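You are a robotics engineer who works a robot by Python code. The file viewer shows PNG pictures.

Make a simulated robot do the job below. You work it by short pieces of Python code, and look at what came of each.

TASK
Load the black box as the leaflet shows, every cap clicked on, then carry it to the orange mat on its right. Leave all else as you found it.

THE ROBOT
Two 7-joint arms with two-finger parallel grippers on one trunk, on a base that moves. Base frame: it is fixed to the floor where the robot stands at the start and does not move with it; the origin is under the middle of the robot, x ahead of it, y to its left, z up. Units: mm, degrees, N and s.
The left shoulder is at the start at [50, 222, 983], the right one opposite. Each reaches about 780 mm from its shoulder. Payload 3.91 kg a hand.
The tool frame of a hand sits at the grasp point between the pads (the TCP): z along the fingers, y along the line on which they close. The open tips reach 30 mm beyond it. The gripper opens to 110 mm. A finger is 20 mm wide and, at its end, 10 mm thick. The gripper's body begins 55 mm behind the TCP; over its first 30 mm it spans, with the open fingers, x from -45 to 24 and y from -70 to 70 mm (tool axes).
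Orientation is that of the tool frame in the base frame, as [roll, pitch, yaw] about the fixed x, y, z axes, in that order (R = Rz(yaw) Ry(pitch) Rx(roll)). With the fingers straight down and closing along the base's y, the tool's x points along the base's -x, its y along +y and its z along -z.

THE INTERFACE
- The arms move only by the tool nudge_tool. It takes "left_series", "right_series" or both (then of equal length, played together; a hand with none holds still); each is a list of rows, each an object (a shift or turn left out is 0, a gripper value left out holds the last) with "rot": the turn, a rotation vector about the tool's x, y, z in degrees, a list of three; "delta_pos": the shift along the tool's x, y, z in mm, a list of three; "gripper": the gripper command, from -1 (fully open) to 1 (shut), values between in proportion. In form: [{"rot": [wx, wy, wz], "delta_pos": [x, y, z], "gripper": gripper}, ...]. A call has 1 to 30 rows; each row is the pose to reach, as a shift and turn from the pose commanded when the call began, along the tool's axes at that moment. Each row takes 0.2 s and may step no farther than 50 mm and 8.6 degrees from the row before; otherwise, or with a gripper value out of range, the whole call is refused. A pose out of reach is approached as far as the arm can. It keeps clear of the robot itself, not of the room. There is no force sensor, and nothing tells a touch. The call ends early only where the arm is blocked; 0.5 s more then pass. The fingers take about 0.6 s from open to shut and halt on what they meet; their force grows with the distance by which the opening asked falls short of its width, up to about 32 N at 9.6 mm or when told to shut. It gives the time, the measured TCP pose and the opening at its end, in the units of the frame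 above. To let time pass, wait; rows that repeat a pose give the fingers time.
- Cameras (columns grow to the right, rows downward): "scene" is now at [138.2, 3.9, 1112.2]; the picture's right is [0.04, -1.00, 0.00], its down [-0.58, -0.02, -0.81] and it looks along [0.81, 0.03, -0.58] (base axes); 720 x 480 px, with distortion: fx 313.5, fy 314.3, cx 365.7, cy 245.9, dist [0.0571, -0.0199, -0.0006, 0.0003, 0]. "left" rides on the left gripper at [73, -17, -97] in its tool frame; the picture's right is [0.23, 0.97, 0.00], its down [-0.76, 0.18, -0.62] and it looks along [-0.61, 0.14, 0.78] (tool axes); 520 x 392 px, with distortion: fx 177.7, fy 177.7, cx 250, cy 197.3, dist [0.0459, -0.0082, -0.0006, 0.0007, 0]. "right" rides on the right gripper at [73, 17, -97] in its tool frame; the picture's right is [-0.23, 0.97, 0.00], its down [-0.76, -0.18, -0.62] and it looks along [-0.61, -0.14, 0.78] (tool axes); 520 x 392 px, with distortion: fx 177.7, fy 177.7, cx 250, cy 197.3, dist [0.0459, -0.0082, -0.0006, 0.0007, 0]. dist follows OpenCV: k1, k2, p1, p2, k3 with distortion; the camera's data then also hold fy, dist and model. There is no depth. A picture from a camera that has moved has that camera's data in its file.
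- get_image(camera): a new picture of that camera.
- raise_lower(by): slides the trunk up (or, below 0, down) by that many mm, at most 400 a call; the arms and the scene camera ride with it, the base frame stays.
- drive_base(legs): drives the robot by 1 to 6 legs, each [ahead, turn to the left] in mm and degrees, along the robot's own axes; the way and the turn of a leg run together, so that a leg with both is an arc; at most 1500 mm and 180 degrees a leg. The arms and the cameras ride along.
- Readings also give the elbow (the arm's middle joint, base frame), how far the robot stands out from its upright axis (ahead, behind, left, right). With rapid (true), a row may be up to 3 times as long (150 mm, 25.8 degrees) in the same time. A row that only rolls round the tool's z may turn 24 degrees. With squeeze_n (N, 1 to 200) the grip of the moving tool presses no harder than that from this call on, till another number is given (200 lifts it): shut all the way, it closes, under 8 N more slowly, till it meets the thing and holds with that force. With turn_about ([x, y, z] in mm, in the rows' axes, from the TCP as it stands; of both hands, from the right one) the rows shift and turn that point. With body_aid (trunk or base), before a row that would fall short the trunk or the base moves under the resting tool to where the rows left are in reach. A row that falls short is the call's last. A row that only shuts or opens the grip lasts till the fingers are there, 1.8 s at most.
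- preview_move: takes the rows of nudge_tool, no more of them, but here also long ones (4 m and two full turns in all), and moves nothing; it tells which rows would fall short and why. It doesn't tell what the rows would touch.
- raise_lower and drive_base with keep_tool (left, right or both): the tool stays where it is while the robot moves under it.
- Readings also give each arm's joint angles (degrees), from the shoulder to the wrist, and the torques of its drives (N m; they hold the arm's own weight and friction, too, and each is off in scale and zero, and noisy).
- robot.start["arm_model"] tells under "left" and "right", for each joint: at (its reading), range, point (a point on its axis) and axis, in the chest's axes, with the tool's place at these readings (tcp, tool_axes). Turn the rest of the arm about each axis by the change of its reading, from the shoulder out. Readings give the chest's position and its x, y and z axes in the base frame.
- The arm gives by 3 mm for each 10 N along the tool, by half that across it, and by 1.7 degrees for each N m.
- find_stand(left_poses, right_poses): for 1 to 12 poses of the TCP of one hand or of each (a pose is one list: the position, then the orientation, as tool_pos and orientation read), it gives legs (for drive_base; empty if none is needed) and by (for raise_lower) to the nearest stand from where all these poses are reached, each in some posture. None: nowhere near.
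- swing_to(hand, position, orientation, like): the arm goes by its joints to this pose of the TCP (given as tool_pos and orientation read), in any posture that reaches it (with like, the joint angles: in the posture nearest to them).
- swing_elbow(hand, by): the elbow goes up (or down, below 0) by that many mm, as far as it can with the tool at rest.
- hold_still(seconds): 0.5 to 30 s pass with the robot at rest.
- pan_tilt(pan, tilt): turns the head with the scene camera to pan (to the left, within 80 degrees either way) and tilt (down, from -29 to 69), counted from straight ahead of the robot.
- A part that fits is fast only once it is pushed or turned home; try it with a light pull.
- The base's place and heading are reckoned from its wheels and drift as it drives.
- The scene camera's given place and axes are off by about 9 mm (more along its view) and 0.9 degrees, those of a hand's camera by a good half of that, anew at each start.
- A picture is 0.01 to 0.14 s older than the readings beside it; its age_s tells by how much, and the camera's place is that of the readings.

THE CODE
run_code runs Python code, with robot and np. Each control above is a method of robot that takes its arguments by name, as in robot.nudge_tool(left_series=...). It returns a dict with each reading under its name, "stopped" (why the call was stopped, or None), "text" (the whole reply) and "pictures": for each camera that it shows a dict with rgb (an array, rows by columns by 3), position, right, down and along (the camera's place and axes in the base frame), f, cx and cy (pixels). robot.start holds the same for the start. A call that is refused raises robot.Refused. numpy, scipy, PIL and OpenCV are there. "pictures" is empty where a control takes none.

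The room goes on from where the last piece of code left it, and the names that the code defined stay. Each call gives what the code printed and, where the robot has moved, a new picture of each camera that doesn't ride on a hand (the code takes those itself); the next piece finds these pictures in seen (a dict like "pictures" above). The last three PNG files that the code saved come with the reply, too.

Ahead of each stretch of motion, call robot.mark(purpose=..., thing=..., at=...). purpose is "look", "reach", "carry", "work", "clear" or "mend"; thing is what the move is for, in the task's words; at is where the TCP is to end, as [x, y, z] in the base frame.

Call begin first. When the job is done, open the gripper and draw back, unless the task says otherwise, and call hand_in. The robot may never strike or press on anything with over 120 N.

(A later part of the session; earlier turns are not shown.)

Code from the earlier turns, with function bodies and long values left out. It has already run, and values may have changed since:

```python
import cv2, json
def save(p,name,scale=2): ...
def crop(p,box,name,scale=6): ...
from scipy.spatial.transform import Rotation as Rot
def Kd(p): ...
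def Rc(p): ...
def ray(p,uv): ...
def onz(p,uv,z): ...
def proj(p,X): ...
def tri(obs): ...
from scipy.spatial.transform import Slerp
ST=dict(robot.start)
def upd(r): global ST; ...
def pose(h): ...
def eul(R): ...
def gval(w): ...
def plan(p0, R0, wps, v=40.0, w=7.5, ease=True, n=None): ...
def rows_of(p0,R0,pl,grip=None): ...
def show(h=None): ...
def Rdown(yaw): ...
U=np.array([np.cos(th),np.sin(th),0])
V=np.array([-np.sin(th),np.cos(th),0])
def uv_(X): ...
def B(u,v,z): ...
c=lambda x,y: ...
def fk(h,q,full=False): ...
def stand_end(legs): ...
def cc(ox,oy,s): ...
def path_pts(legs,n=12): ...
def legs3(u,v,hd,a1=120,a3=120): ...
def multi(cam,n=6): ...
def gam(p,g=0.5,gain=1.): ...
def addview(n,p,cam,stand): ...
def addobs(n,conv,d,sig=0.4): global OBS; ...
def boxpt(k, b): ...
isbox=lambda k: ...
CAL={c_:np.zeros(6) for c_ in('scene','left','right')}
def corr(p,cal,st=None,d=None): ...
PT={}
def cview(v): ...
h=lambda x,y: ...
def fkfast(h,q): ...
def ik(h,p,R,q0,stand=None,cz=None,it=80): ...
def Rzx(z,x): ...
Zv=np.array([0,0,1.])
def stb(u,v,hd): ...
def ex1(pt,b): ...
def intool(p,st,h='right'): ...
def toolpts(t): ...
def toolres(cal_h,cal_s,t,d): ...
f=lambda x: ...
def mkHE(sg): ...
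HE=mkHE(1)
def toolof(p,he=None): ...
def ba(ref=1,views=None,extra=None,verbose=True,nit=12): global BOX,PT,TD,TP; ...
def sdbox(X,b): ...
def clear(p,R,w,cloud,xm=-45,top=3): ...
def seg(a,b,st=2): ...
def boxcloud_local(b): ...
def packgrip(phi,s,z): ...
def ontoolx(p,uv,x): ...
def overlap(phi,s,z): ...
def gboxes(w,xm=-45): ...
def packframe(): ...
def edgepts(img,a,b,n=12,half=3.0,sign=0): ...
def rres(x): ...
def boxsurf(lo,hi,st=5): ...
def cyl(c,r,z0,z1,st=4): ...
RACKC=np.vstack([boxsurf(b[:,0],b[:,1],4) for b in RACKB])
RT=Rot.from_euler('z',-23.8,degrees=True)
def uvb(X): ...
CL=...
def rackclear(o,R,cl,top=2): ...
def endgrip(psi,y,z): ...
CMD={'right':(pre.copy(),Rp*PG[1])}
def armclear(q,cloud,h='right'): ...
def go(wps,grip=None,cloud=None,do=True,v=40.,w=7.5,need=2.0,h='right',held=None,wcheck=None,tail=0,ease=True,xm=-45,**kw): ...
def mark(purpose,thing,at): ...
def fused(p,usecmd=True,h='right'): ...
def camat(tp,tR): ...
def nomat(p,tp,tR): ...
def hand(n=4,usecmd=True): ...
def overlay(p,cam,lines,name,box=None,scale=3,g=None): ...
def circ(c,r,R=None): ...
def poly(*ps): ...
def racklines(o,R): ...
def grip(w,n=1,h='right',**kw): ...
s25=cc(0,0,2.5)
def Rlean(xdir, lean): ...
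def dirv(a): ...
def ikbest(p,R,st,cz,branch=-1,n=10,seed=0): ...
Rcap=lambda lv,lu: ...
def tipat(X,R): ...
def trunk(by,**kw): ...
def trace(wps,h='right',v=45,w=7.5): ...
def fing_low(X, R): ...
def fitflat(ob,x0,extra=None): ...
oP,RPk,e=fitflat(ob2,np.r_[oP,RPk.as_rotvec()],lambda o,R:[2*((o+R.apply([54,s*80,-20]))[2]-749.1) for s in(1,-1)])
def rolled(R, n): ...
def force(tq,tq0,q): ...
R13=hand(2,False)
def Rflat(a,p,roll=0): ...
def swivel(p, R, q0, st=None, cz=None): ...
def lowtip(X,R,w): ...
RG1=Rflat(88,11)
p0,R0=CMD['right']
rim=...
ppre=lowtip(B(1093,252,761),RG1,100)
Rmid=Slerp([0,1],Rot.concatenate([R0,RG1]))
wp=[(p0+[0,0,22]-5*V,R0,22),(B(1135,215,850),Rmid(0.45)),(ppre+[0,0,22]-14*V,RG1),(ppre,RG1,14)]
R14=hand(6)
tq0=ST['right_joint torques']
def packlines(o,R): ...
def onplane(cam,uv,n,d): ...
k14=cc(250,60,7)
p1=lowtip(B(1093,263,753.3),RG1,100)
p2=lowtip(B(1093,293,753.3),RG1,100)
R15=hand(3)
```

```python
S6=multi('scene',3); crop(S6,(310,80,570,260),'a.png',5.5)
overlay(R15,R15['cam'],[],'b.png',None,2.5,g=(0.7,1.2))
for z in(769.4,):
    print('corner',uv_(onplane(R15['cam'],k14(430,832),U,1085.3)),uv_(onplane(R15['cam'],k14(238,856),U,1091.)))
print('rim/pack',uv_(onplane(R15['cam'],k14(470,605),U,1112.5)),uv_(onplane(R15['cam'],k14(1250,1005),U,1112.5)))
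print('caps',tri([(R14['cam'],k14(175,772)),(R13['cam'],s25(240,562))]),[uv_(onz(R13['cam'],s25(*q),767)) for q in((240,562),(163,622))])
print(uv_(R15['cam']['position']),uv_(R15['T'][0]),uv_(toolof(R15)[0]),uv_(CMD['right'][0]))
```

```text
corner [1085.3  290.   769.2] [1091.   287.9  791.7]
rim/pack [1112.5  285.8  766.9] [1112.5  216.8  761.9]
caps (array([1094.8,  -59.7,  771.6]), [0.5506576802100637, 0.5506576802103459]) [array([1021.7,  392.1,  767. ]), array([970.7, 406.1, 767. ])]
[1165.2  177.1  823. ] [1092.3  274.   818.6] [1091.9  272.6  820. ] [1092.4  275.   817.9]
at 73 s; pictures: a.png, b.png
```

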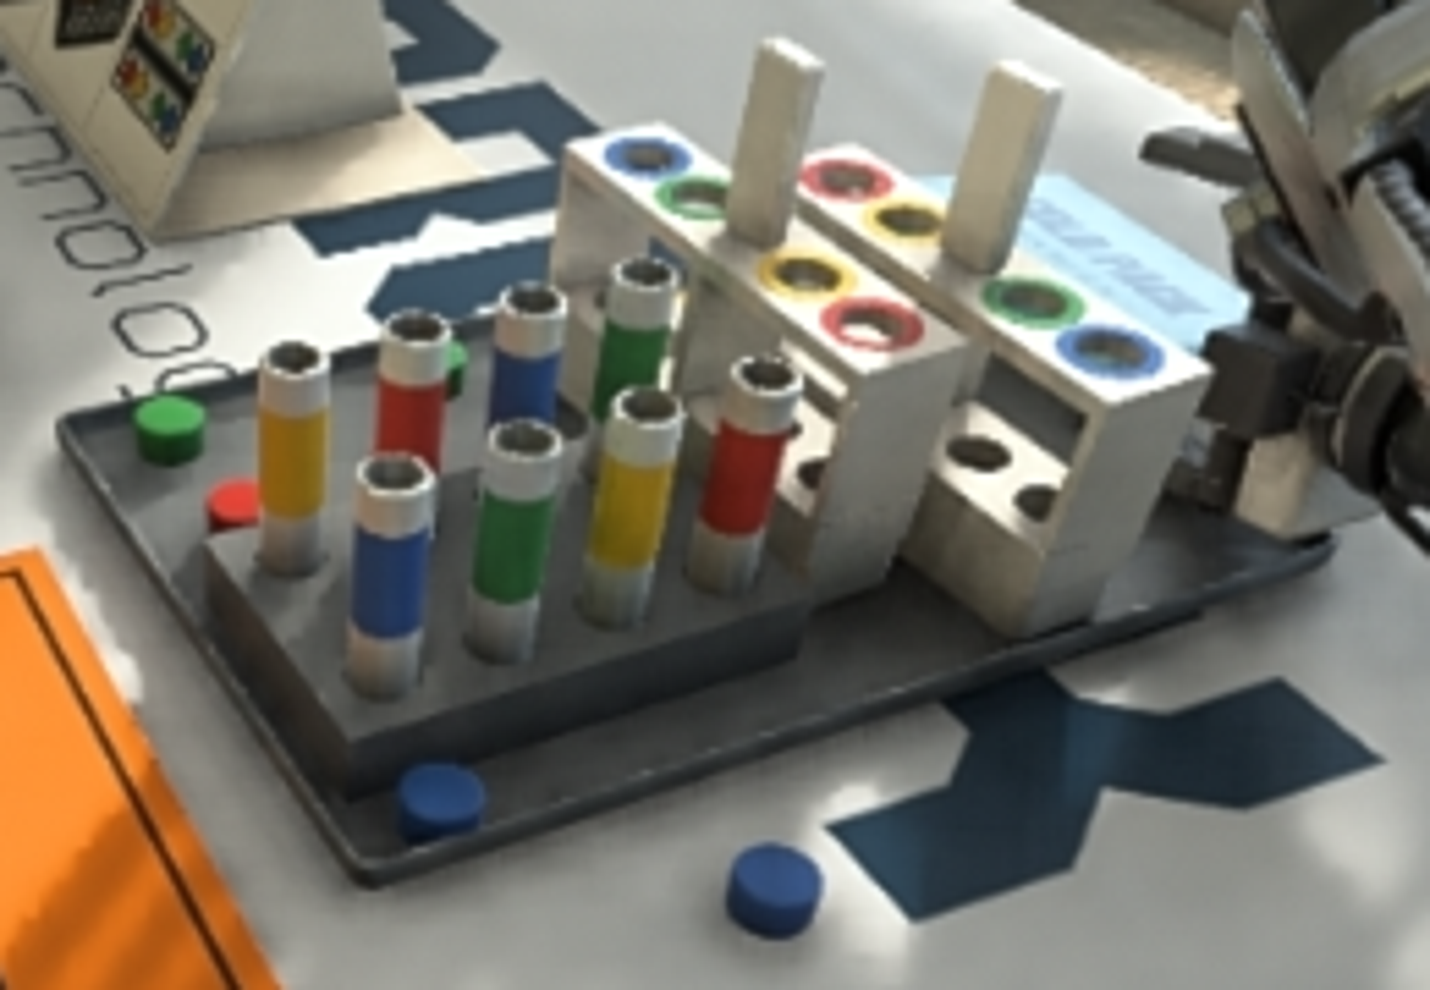

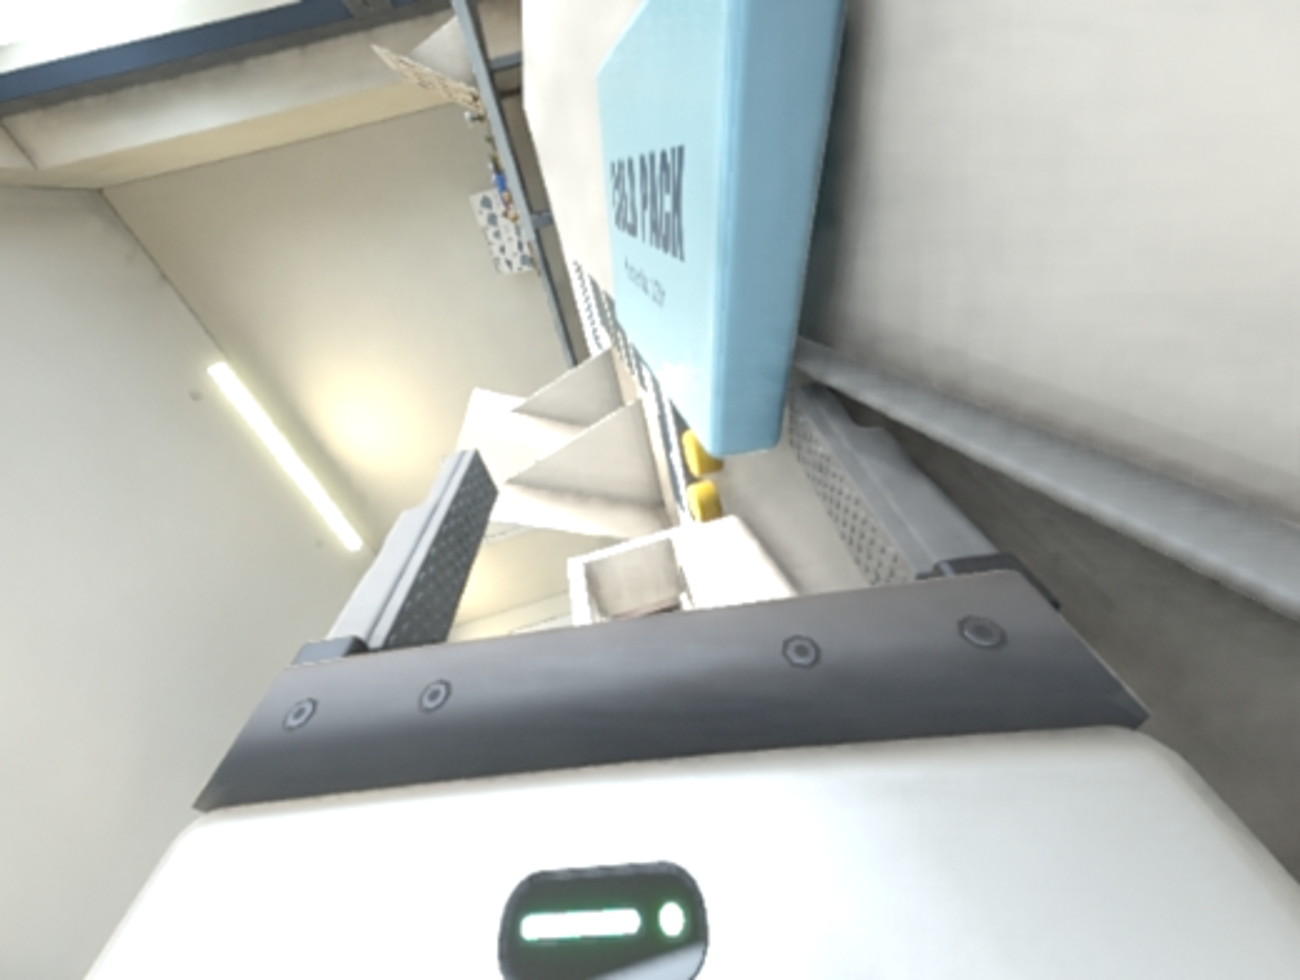

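```python
s6=corr(S6,CAL['scene']); k6=cc(310,80,5.5)
D=dict(r1B=(648,156),r1Y=(806,274),r1R=(872,323),tY1=(294,356),tR1=(416,325),tB1=(532,297),tG1=(646,271),tB2=(395,470),tG2=(526,437),tY2=(649,404),tR2=(768,372),cG1=(169,411),cB1=(442,788),X1=(826,826),X2=(916,921),X3=(1386,760),X4=(1281,678))
for k,q in D.items(): print(k,uv_(onz(s6,k6(*q),PT[k][2])-PT[k])[:2],end='; ')
print(); print('r2B',uv_(onz(s6,k6(1111,350),857.3)),'r2R',uv_(onz(s6,k6(846,178),857.3)),'capB2',uv_(onz(s6,k6(774,874),763)))
for z in(762,764.5):print('corners',uv_(onz(s6,k6(1335,545),z)),uv_(onz(s6,k6(365,868),z)))
# pack: end face in R15
ob=[(R15['cam'],k14(430,832),[-55.5,-88.5,-22]),(R15['cam'],k14(240,855),[-55.5,-88.5,0]),(R15['cam'],s25(598,75),[55.5,88.5,0]),(s6,k6(1060,175),[55.5,88.5,0]),(s6,k6(1247,298),[55.5,-88.5,0])]
o_,R_,e=fitflat(ob,np.r_[oP+20*V,RPk.as_rotvec()],lambda o,R:[2*((o+R.apply([54,s*80,-22]))[2]-750) for s in(1,-1)]); print(uv_(o_),eul(R_),e, uv_(o_+R_.apply([-56,-89,-22])))
crop(gam(R15,0.6,1.3),(290,120,380,200),'a.png',14)
```

```text
r1B [-5.1 10.9]; r1Y [-1.9 12.2]; r1R [-0.9 11.6]; tY1 [-1.1  3.1]; tR1 [-0.6  5.9]; tB1 [-1.   8.5]; tG1 [-0.7  9.3]; tB2 [1.7 4.6]; tG2 [1.7 5.6]; tY2 [1.4 7.4]; tR2 [1.6 8.9]; cG1 [-4.6  5.8]; cB1 [3.7 5. ]; X1 [-0.3 -1.8]; X2 [ 0.8 -0.9]; X3 [ 1.1 -1. ]; X4 [ 0.2 -0.4]; 
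r2B [984.8 201.9 857.3] r2R [971.5 345.9 857.3] capB2 [808.9  96.2 763. ]
corners [1113.4  174.6  762. ] [684.9 146.6 762. ]
corners [1109.7  172.3  764.5] [683.9 144.4 764.5]
[1135.9  396.6  776.7] [ -0.3   4.9 -29.5] [-2.4 -1.   2.3  0.7 -0.5 -0.6 -3.8 -2.5  1.6  6.2 -0.5  1.2] [1069.6  313.7  760.1]
at 73 s; pictures: a.png
```

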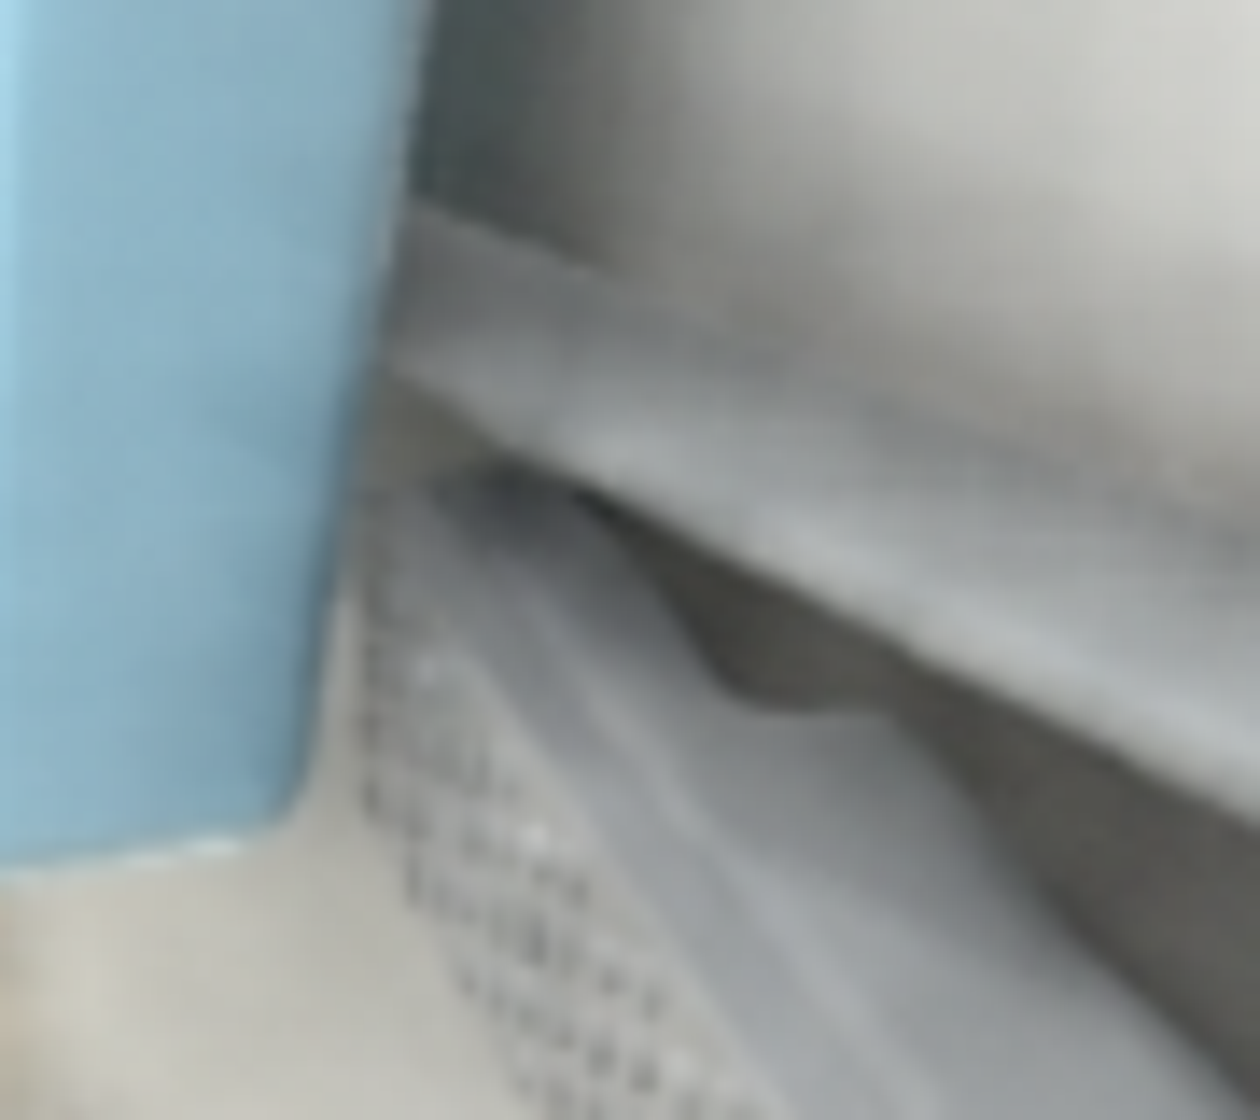

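```python
RG1=Rflat(90,9.5)
p1=lowtip(B(1092.5,293,755.3),RG1,100); p2=lowtip(B(1092,306,755.2),RG1,100)
mark('mend','cold pack',p2)
r=go([(p1,RG1,4),(p2,RG1,6)],ease=False)
R16=hand(3); overlay(R16,R16['cam'],[],'b.png',(250,60,430,240),7,g=(0.7,1.2))
S7=multi('scene',3)
def shift(a,b,box):
    A1=a['rgbf'].mean(2)[box[1]:box[3],box[0]:box[2]];A2=b['rgbf'].mean(2)[box[1]:box[3],box[0]:box[2]]
    W=np.eye(2,3,dtype=np.float32); cv2.findTransformECC(A1,A2,W,cv2.MOTION_TRANSLATION); return W[:,2].round(2).tolist()
print('racks',shift(S6,S7,(440,85,520,150)),'mat',shift(S6,S7,(215,175,300,300)))
```

```text
err [ 1.   0.  -1.3] 0.2 w 100.4 q [ 80.   47.7 139.2  50.3 -24.7 -73.9 145.5] cz 1061.5
racks [-0.8700000047683716, -0.9200000166893005] mat [-0.029999999329447746, 0.27000001072883606]
at 74 s; pictures: scene, b.png
```

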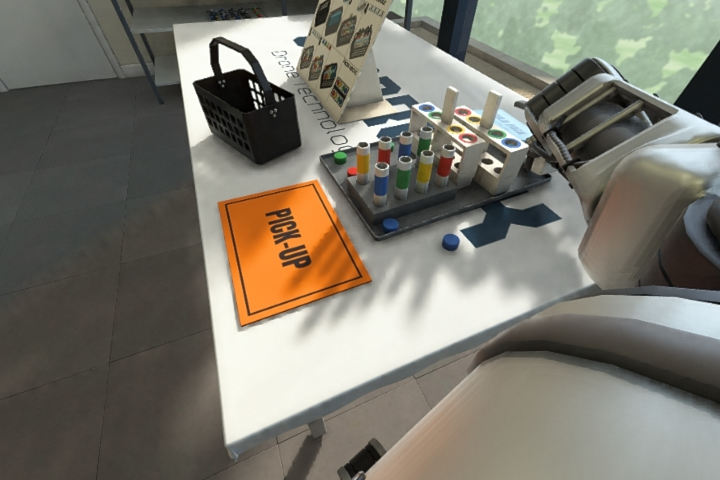

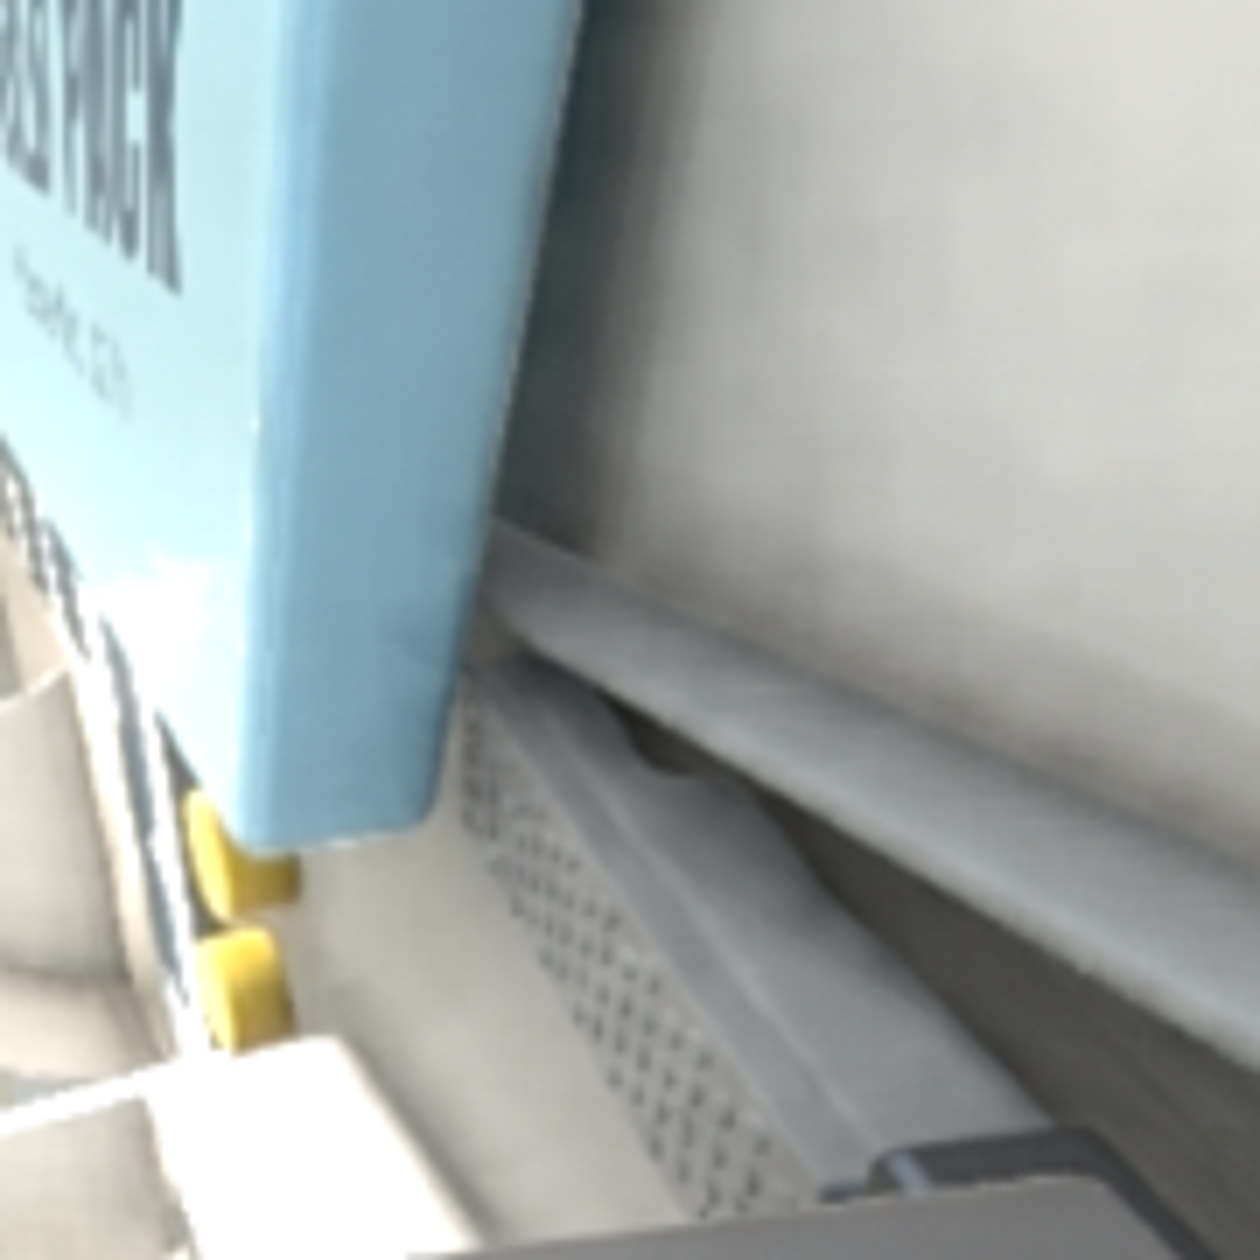

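```python
print(uv_(toolof(R16)[0]-CMD['right'][0]))
p1=lowtip(B(1083,304,754.8),RG1,100); p2=lowtip(B(1083,317,754.6),RG1,100)
mark('mend','cold pack',p2)
r=go([(p1,RG1,6),(p2,RG1,6)],ease=False)
R17=hand(3); overlay(R17,R17['cam'],[],'b.png',(250,60,430,240),7,g=(0.7,1.2)); print(uv_(toolof(R17)[0]-CMD['right'][0]))
S8=multi('scene',3); print('racks',shift(S7,S8,(440,85,520,150)),'mat',shift(S7,S8,(215,175,300,300)))
```

```text
[ 1.1  0.9 -1.1]
err [-0.3 -1.8 -0. ] 0.1 w 100.3 q [ 76.4  44.  134.7  49.9 -17.4 -73.8 148.3] cz 1062.9
[ 2.2 -0.2 -0.1]
racks [-1.6299999952316284, 1.4700000286102295] mat [0.4300000071525574, 1.350000023841858]
at 76 s; pictures: scene, b.png
```

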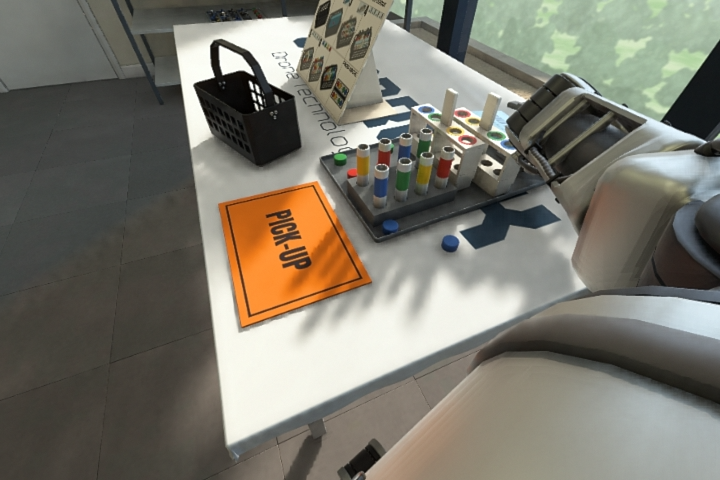

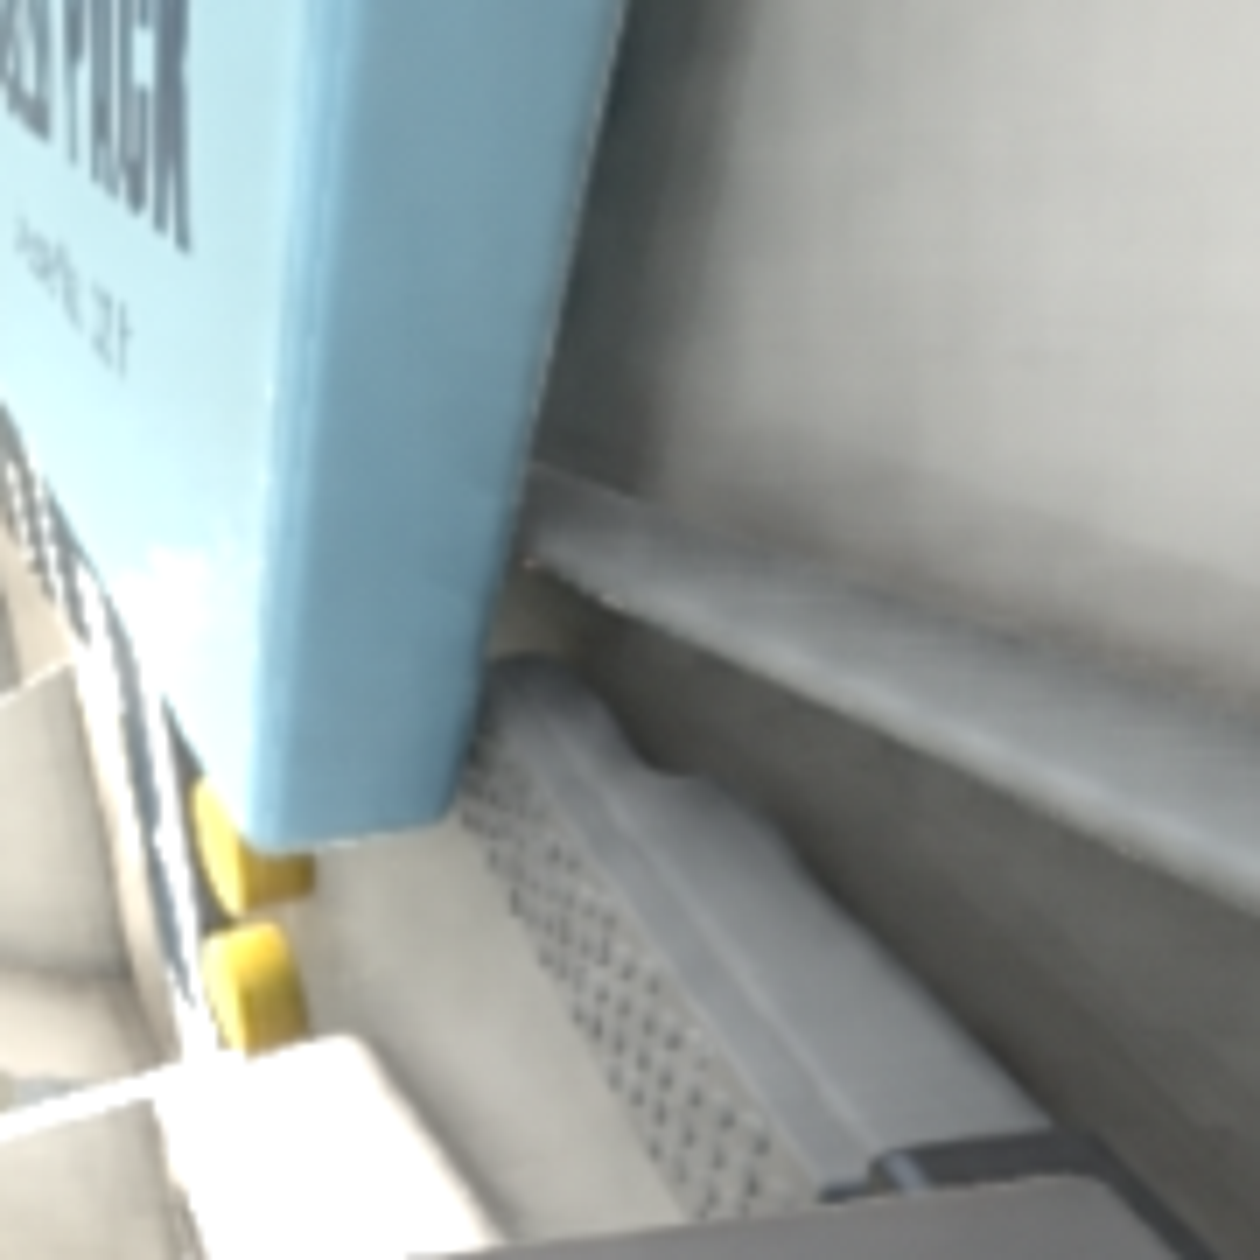

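```python
def endedges(p,guess):
    f=p['rgbf']; teal=(f[...,2]+f[...,1])/2-f[...,0]
    return edgepts(teal,k14(*guess[0]),k14(*guess[1]),8,2.5),edgepts(teal,k14(*guess[2]),k14(*guess[3]),4,2.5)
for nm,p,g in(('R14',R14,((495,30),(408,690),(265,752),(375,738))),('R15',R15,((555,30),(438,790),(275,858),(405,835))),('R16',R16,((575,30),(445,770),(275,848),(410,828))),('R17',R17,((618,30),(465,770),(285,848),(420,826)))):
    eb,en=endedges(p,g); cam=p['cam']
    # the underside: z = 769.4 at the near edge, sloping 9.3 degrees
    out=[]
    un=1085.3
    for it in range(4):
        n=Zv+0.164*U; Xb=np.array([uv_(onplane(cam,q,n,769.4+0.164*un)) for q in eb]); a=np.polyfit(Xb[:,0],Xb[:,1],1)
        ve=np.polyval(a,un); Xn=np.array([uv_(onplane(cam,q,V,ve)) for q in en]); un=np.polyval(np.polyfit(Xn[:,2],Xn[:,0],1),769.4)
    tp=uv_(p['T'][0]+p['T'][1].apply([9.2,50,30]))
    print(nm,'near edge u',round(un,1),'end v',round(ve,1),'yaw',round(np.degrees(np.arctan(a[0])),1),'pad corner',tp)
```

```text
R14 near edge u 1084.9 end v 274.4 yaw 1.5 pad corner [1102.5  253.1  771. ]
R15 near edge u 1085.2 end v 290.0 yaw 2.1 pad corner [1102.1  293.4  763.8]
R16 near edge u 1085.5 end v 304.5 yaw 1.5 pad corner [1101.7  307.9  764.4]
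R17 near edge u 1079.9 end v 310.1 yaw -0.6 pad corner [1092.9  318.1  764.4]
at 76 s; pictures: none, as the robot has not moved
```

```python
_gb2=gboxes
def gboxes(w,xm=-45):
    b=_gb2(w,-24); b['motor']=np.array([(-45,-20),(-19,19),(-88,-53)],float); b['cam']=np.array([(64,101),(0,38),(-130,-88)],float); return b
oR2=B(976,279,754.3); RR2=RT*Rot.from_euler('z',5.8,degrees=True); CL['rack2']=RR2.apply(RACKC)+oR2
RG2=Rflat(95,9.5)
p1=lowtip(B(1083,317.5,762),RG1,100); p2=lowtip(B(1059,326,764),RG2,100); p3=lowtip(B(1059,326,755),RG2,100)
print(clear(p3,RG2,100,{'rack2':CL['rack2']}))
mark('mend','cold pack',p3)
r=go([(p1,RG1,4),(p2,RG2,7),(p3,RG2,5)],ease=False)
R18=hand(3); overlay(R18,R18['cam'],[],'b.png',(250,60,430,240),7,g=(0.7,1.2))
```

```text
[(17.4, 'wrist', 'rack2'), (17.8, 'motor', 'rack2'), (38.5, 'body', 'rack2')]
err [ 0.2 -1.4 -0.1] 0.2 w 100.1 q [ 76.1  42.8 134.   49.  -18.7 -76.5 148.7] cz 1062.8
at 77 s; pictures: scene, b.png
```

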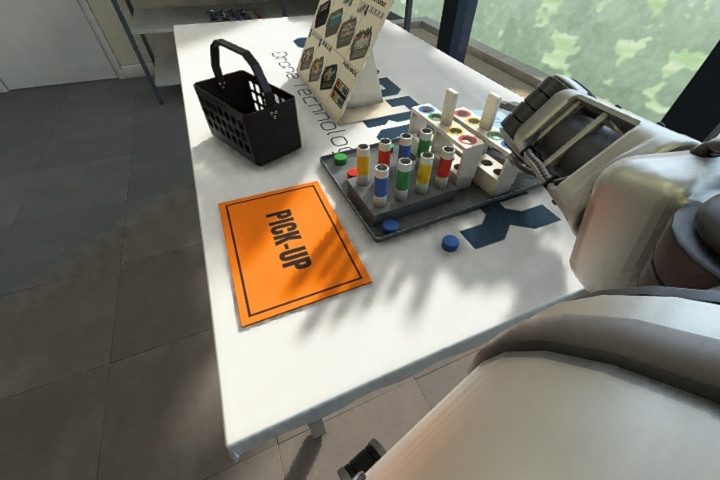

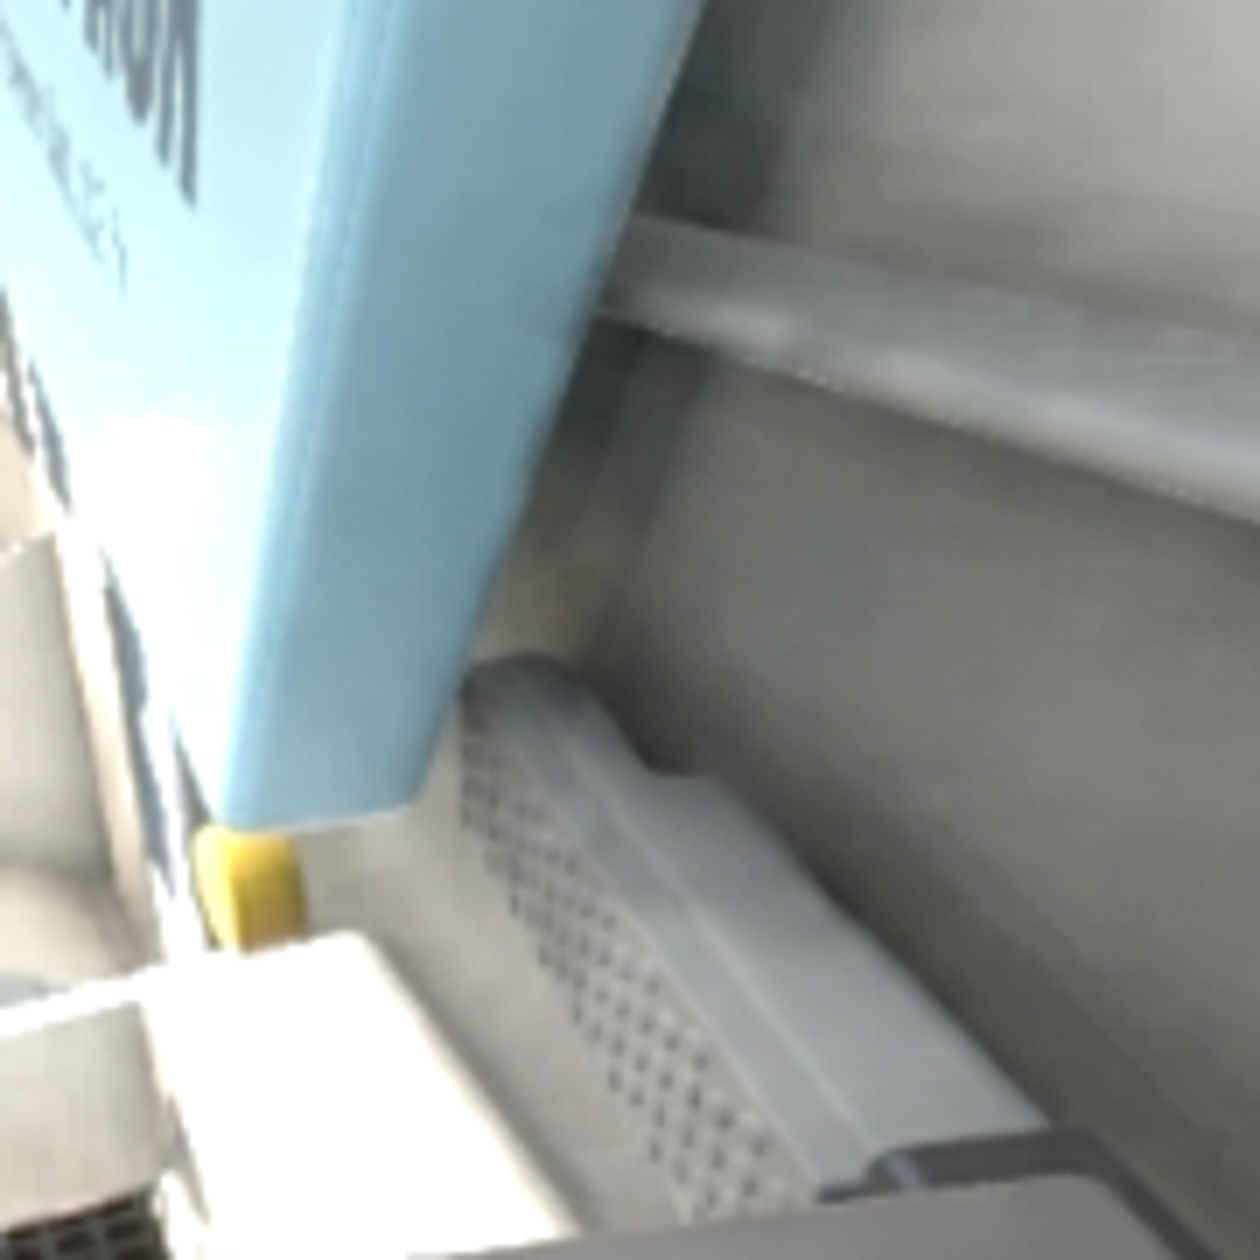

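```python
p4=lowtip(B(1065.5,346,755),RG2,100)
mark('mend','cold pack',p4)
r=go([(p4,RG2)],v=8,ease=False)
R19=hand(2); overlay(R19,R19['cam'],[],'a.png',(250,60,430,240),5,g=(0.7,1.2))
eb,en=endedges(R19,((760,30),(500,860),(290,935),(430,912))); overlay(R19,R19['cam'],[],'b.png',None,2.5,g=(0.7,1.2))
```

```text
err [ 0.2 -1.7 -0.3] 0.2 w 100.3 q [ 71.8  44.7 133.4  39.2 -16.7 -71.  152.6] cz 1061.3
at 78 s; pictures: scene, a.png, b.png
```

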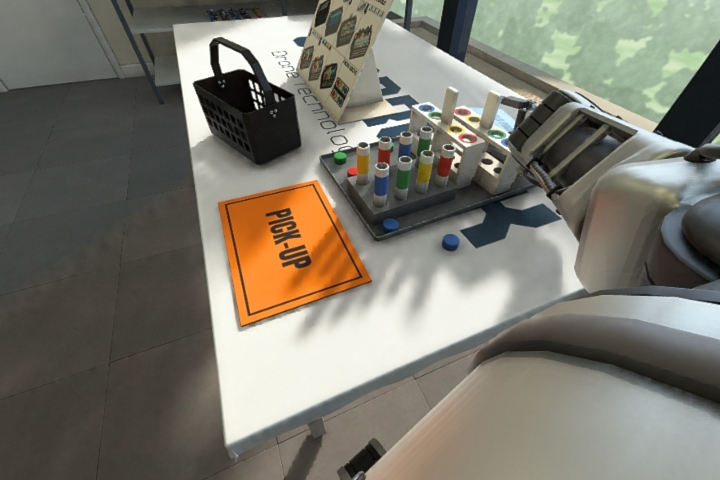

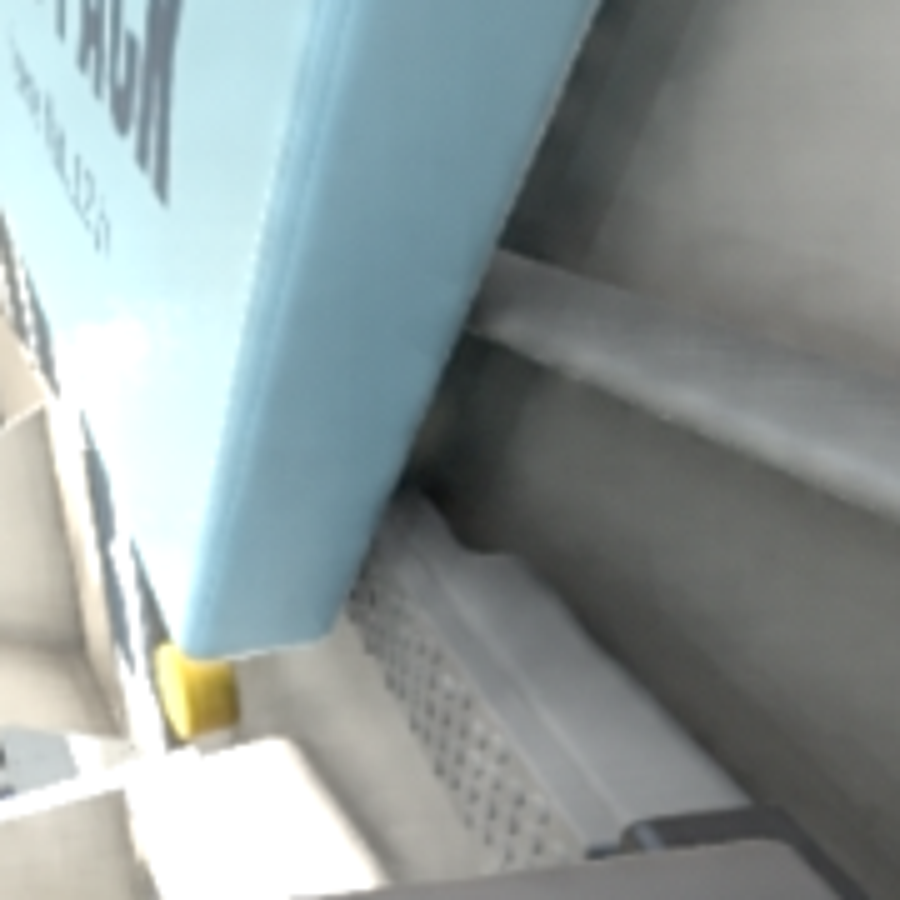

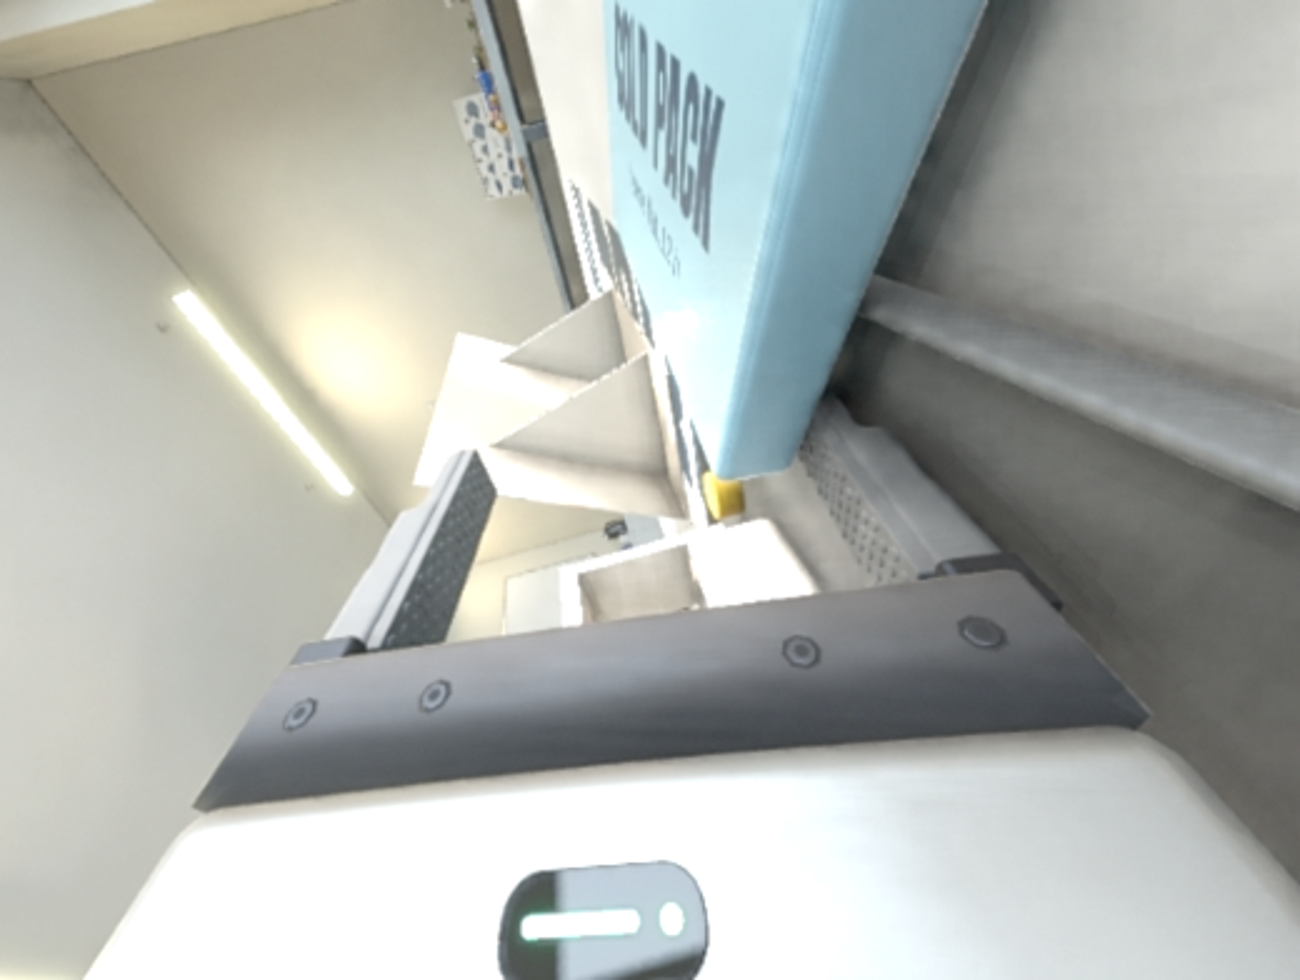

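```python
HC=corr(HE,CAL['right']); k5=cc(250,60,5)
print([onplane(HC,k5(*q),np.array([0,1.,0]),y) for q,y in(((385,510),49),((335,632),46))])
RG3=Rflat(95,10,8); p0,R0=CMD['right']; pad0=p0+R0.apply([0,50,20]); sl=Slerp([0,1],Rot.concatenate([R0,RG3]))
pl=[];ws=[]
for t in np.linspace(0,1,9)[1:]:
    w=100-78*t; R=sl(t); pad=pad0+t*(np.array([0,0,38.5])+3*V+3*U); pl.append((pad-R.apply([0,w/2,20]),R,len(pl))); ws.append(w)
pl+=[(pl[-1][0],pl[-1][1],8),(pl[-1][0],pl[-1][1],9)]; ws+=[10,0]
print([round(p[2]-p0[2],1) for p,_,_ in pl], clear(pl[-1][0],RG3,22,{k:CL[k] for k in('rim','rack2','table')}))
rows=rows_of(p0,R0,pl,lambda i:ws[i]); print(robot.preview_move(right_series=rows)['text'])
mark('mend','cold pack',pl[-1][0])
r=upd(robot.nudge_tool(right_series=rows,squeeze_n=200)); CMD['right']=pl[-1][:2]; show('right'); print(pose('right')[0]-pl[-1][0])
R20=hand(2); overlay(R20,R20['cam'],[],'b.png',None,2.5,g=(0.7,1.2))
```

```text
[array([17.2, 49. ,  4.4]), array([-6.1, 46. , 12.5])]
[np.float64(0.0), np.float64(0.0), np.float64(0.0), np.float64(0.0), np.float64(0.0), np.float64(0.0), np.float64(0.0), np.float64(0.1), np.float64(0.1), np.float64(0.1)] [(19.6, 'body', 'rim'), (19.6, 'rail', 'rim'), (19.9, 'rail', 'table')]
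every row is in reach
right [1112.  -137.4  820. ] [-100.4    8.1  -20.2] w 24.3 q [ 72.   45.8 134.2  38.3 -18.6 -70.8 161.2] elb [ 795.2 -328.1  989.6]
[ 0.5 -0.4  0.8]
at 82 s; pictures: scene, b.png
```

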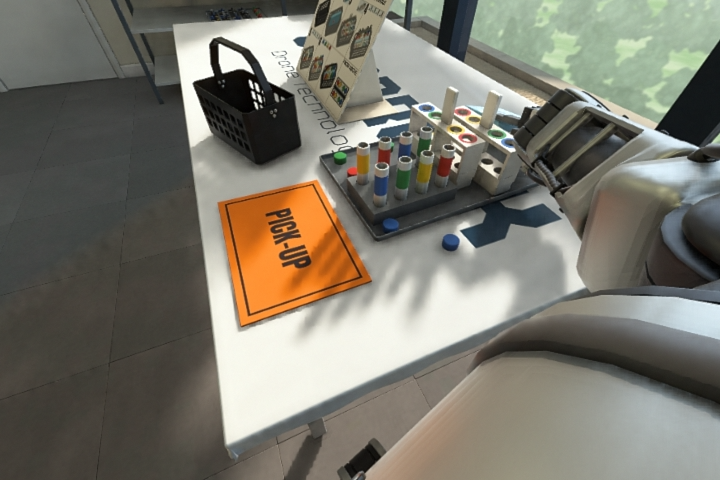

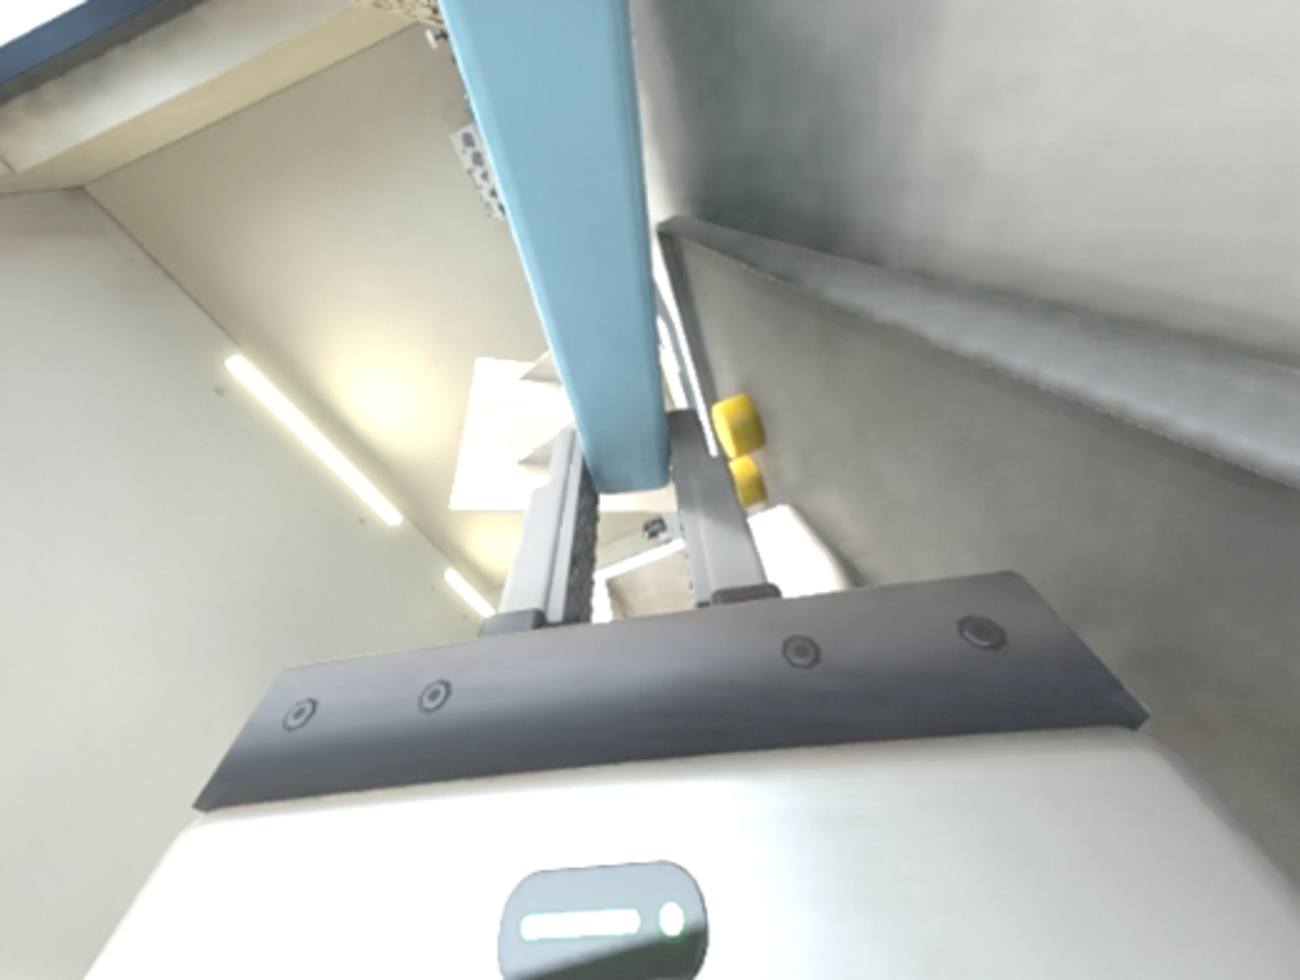

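```python
f=R20['rgbf']; teal=(f[...,2]+f[...,1])/2-f[...,0]
eL=edgepts(teal,s25(450,30),s25(570,400),10,3); eR=edgepts(teal,s25(633,30),s25(667,400),10,3); eB=edgepts(teal,s25(612,492),s25(655,488),4,3)
Yt=np.array([0,1.,0])
for T in(11,12):
    a=np.array([onplane(HC,q,Yt,-T) for q in eL]); print(T,a[[0,3,6,9]].ravel())
# width of the end face along it, on the plane fitted to the upper edge
a=np.array([onplane(HC,q,Yt,-11.7) for q in eL]); k=np.polyfit(a[:,0],a[:,2],1); print('end edge z=',k,'angle',np.degrees(np.arctan(k[0])))
n=np.array([-k[0],0,1]); 
print(np.array([onplane(HC,q,n,k[1]) for q in eR])[[0,3,6,9]].ravel(), np.array([onplane(HC,q,n,k[1]) for q in eB]).ravel(),HC['position'])
S9=multi('scene',2); crop(S9,(470,70,620,200),'a.png',8)
```

```text
11 [ 93.8 -11.   10.8  78.3 -11.   10.9  57.6 -11.   10.5  28.3 -11.   10.7]
12 [ 94.5 -12.   15.   78.4 -12.   15.1  56.9 -12.   14.6  26.4 -12.   14.9]
end edge z= [-0.  13.7] angle -0.2742124981910059
[88.2 18.  13.3 72.5 16.8 13.4 51.5 15.  13.5 21.8 12.9 13.6] [-5.9 -7.4 13.7 -6.4 -3.  13.7 -6.8  1.4 13.7 -7.   5.8 13.7] [ 76.   13.9 -93.6]
at 82 s; pictures: a.png
```

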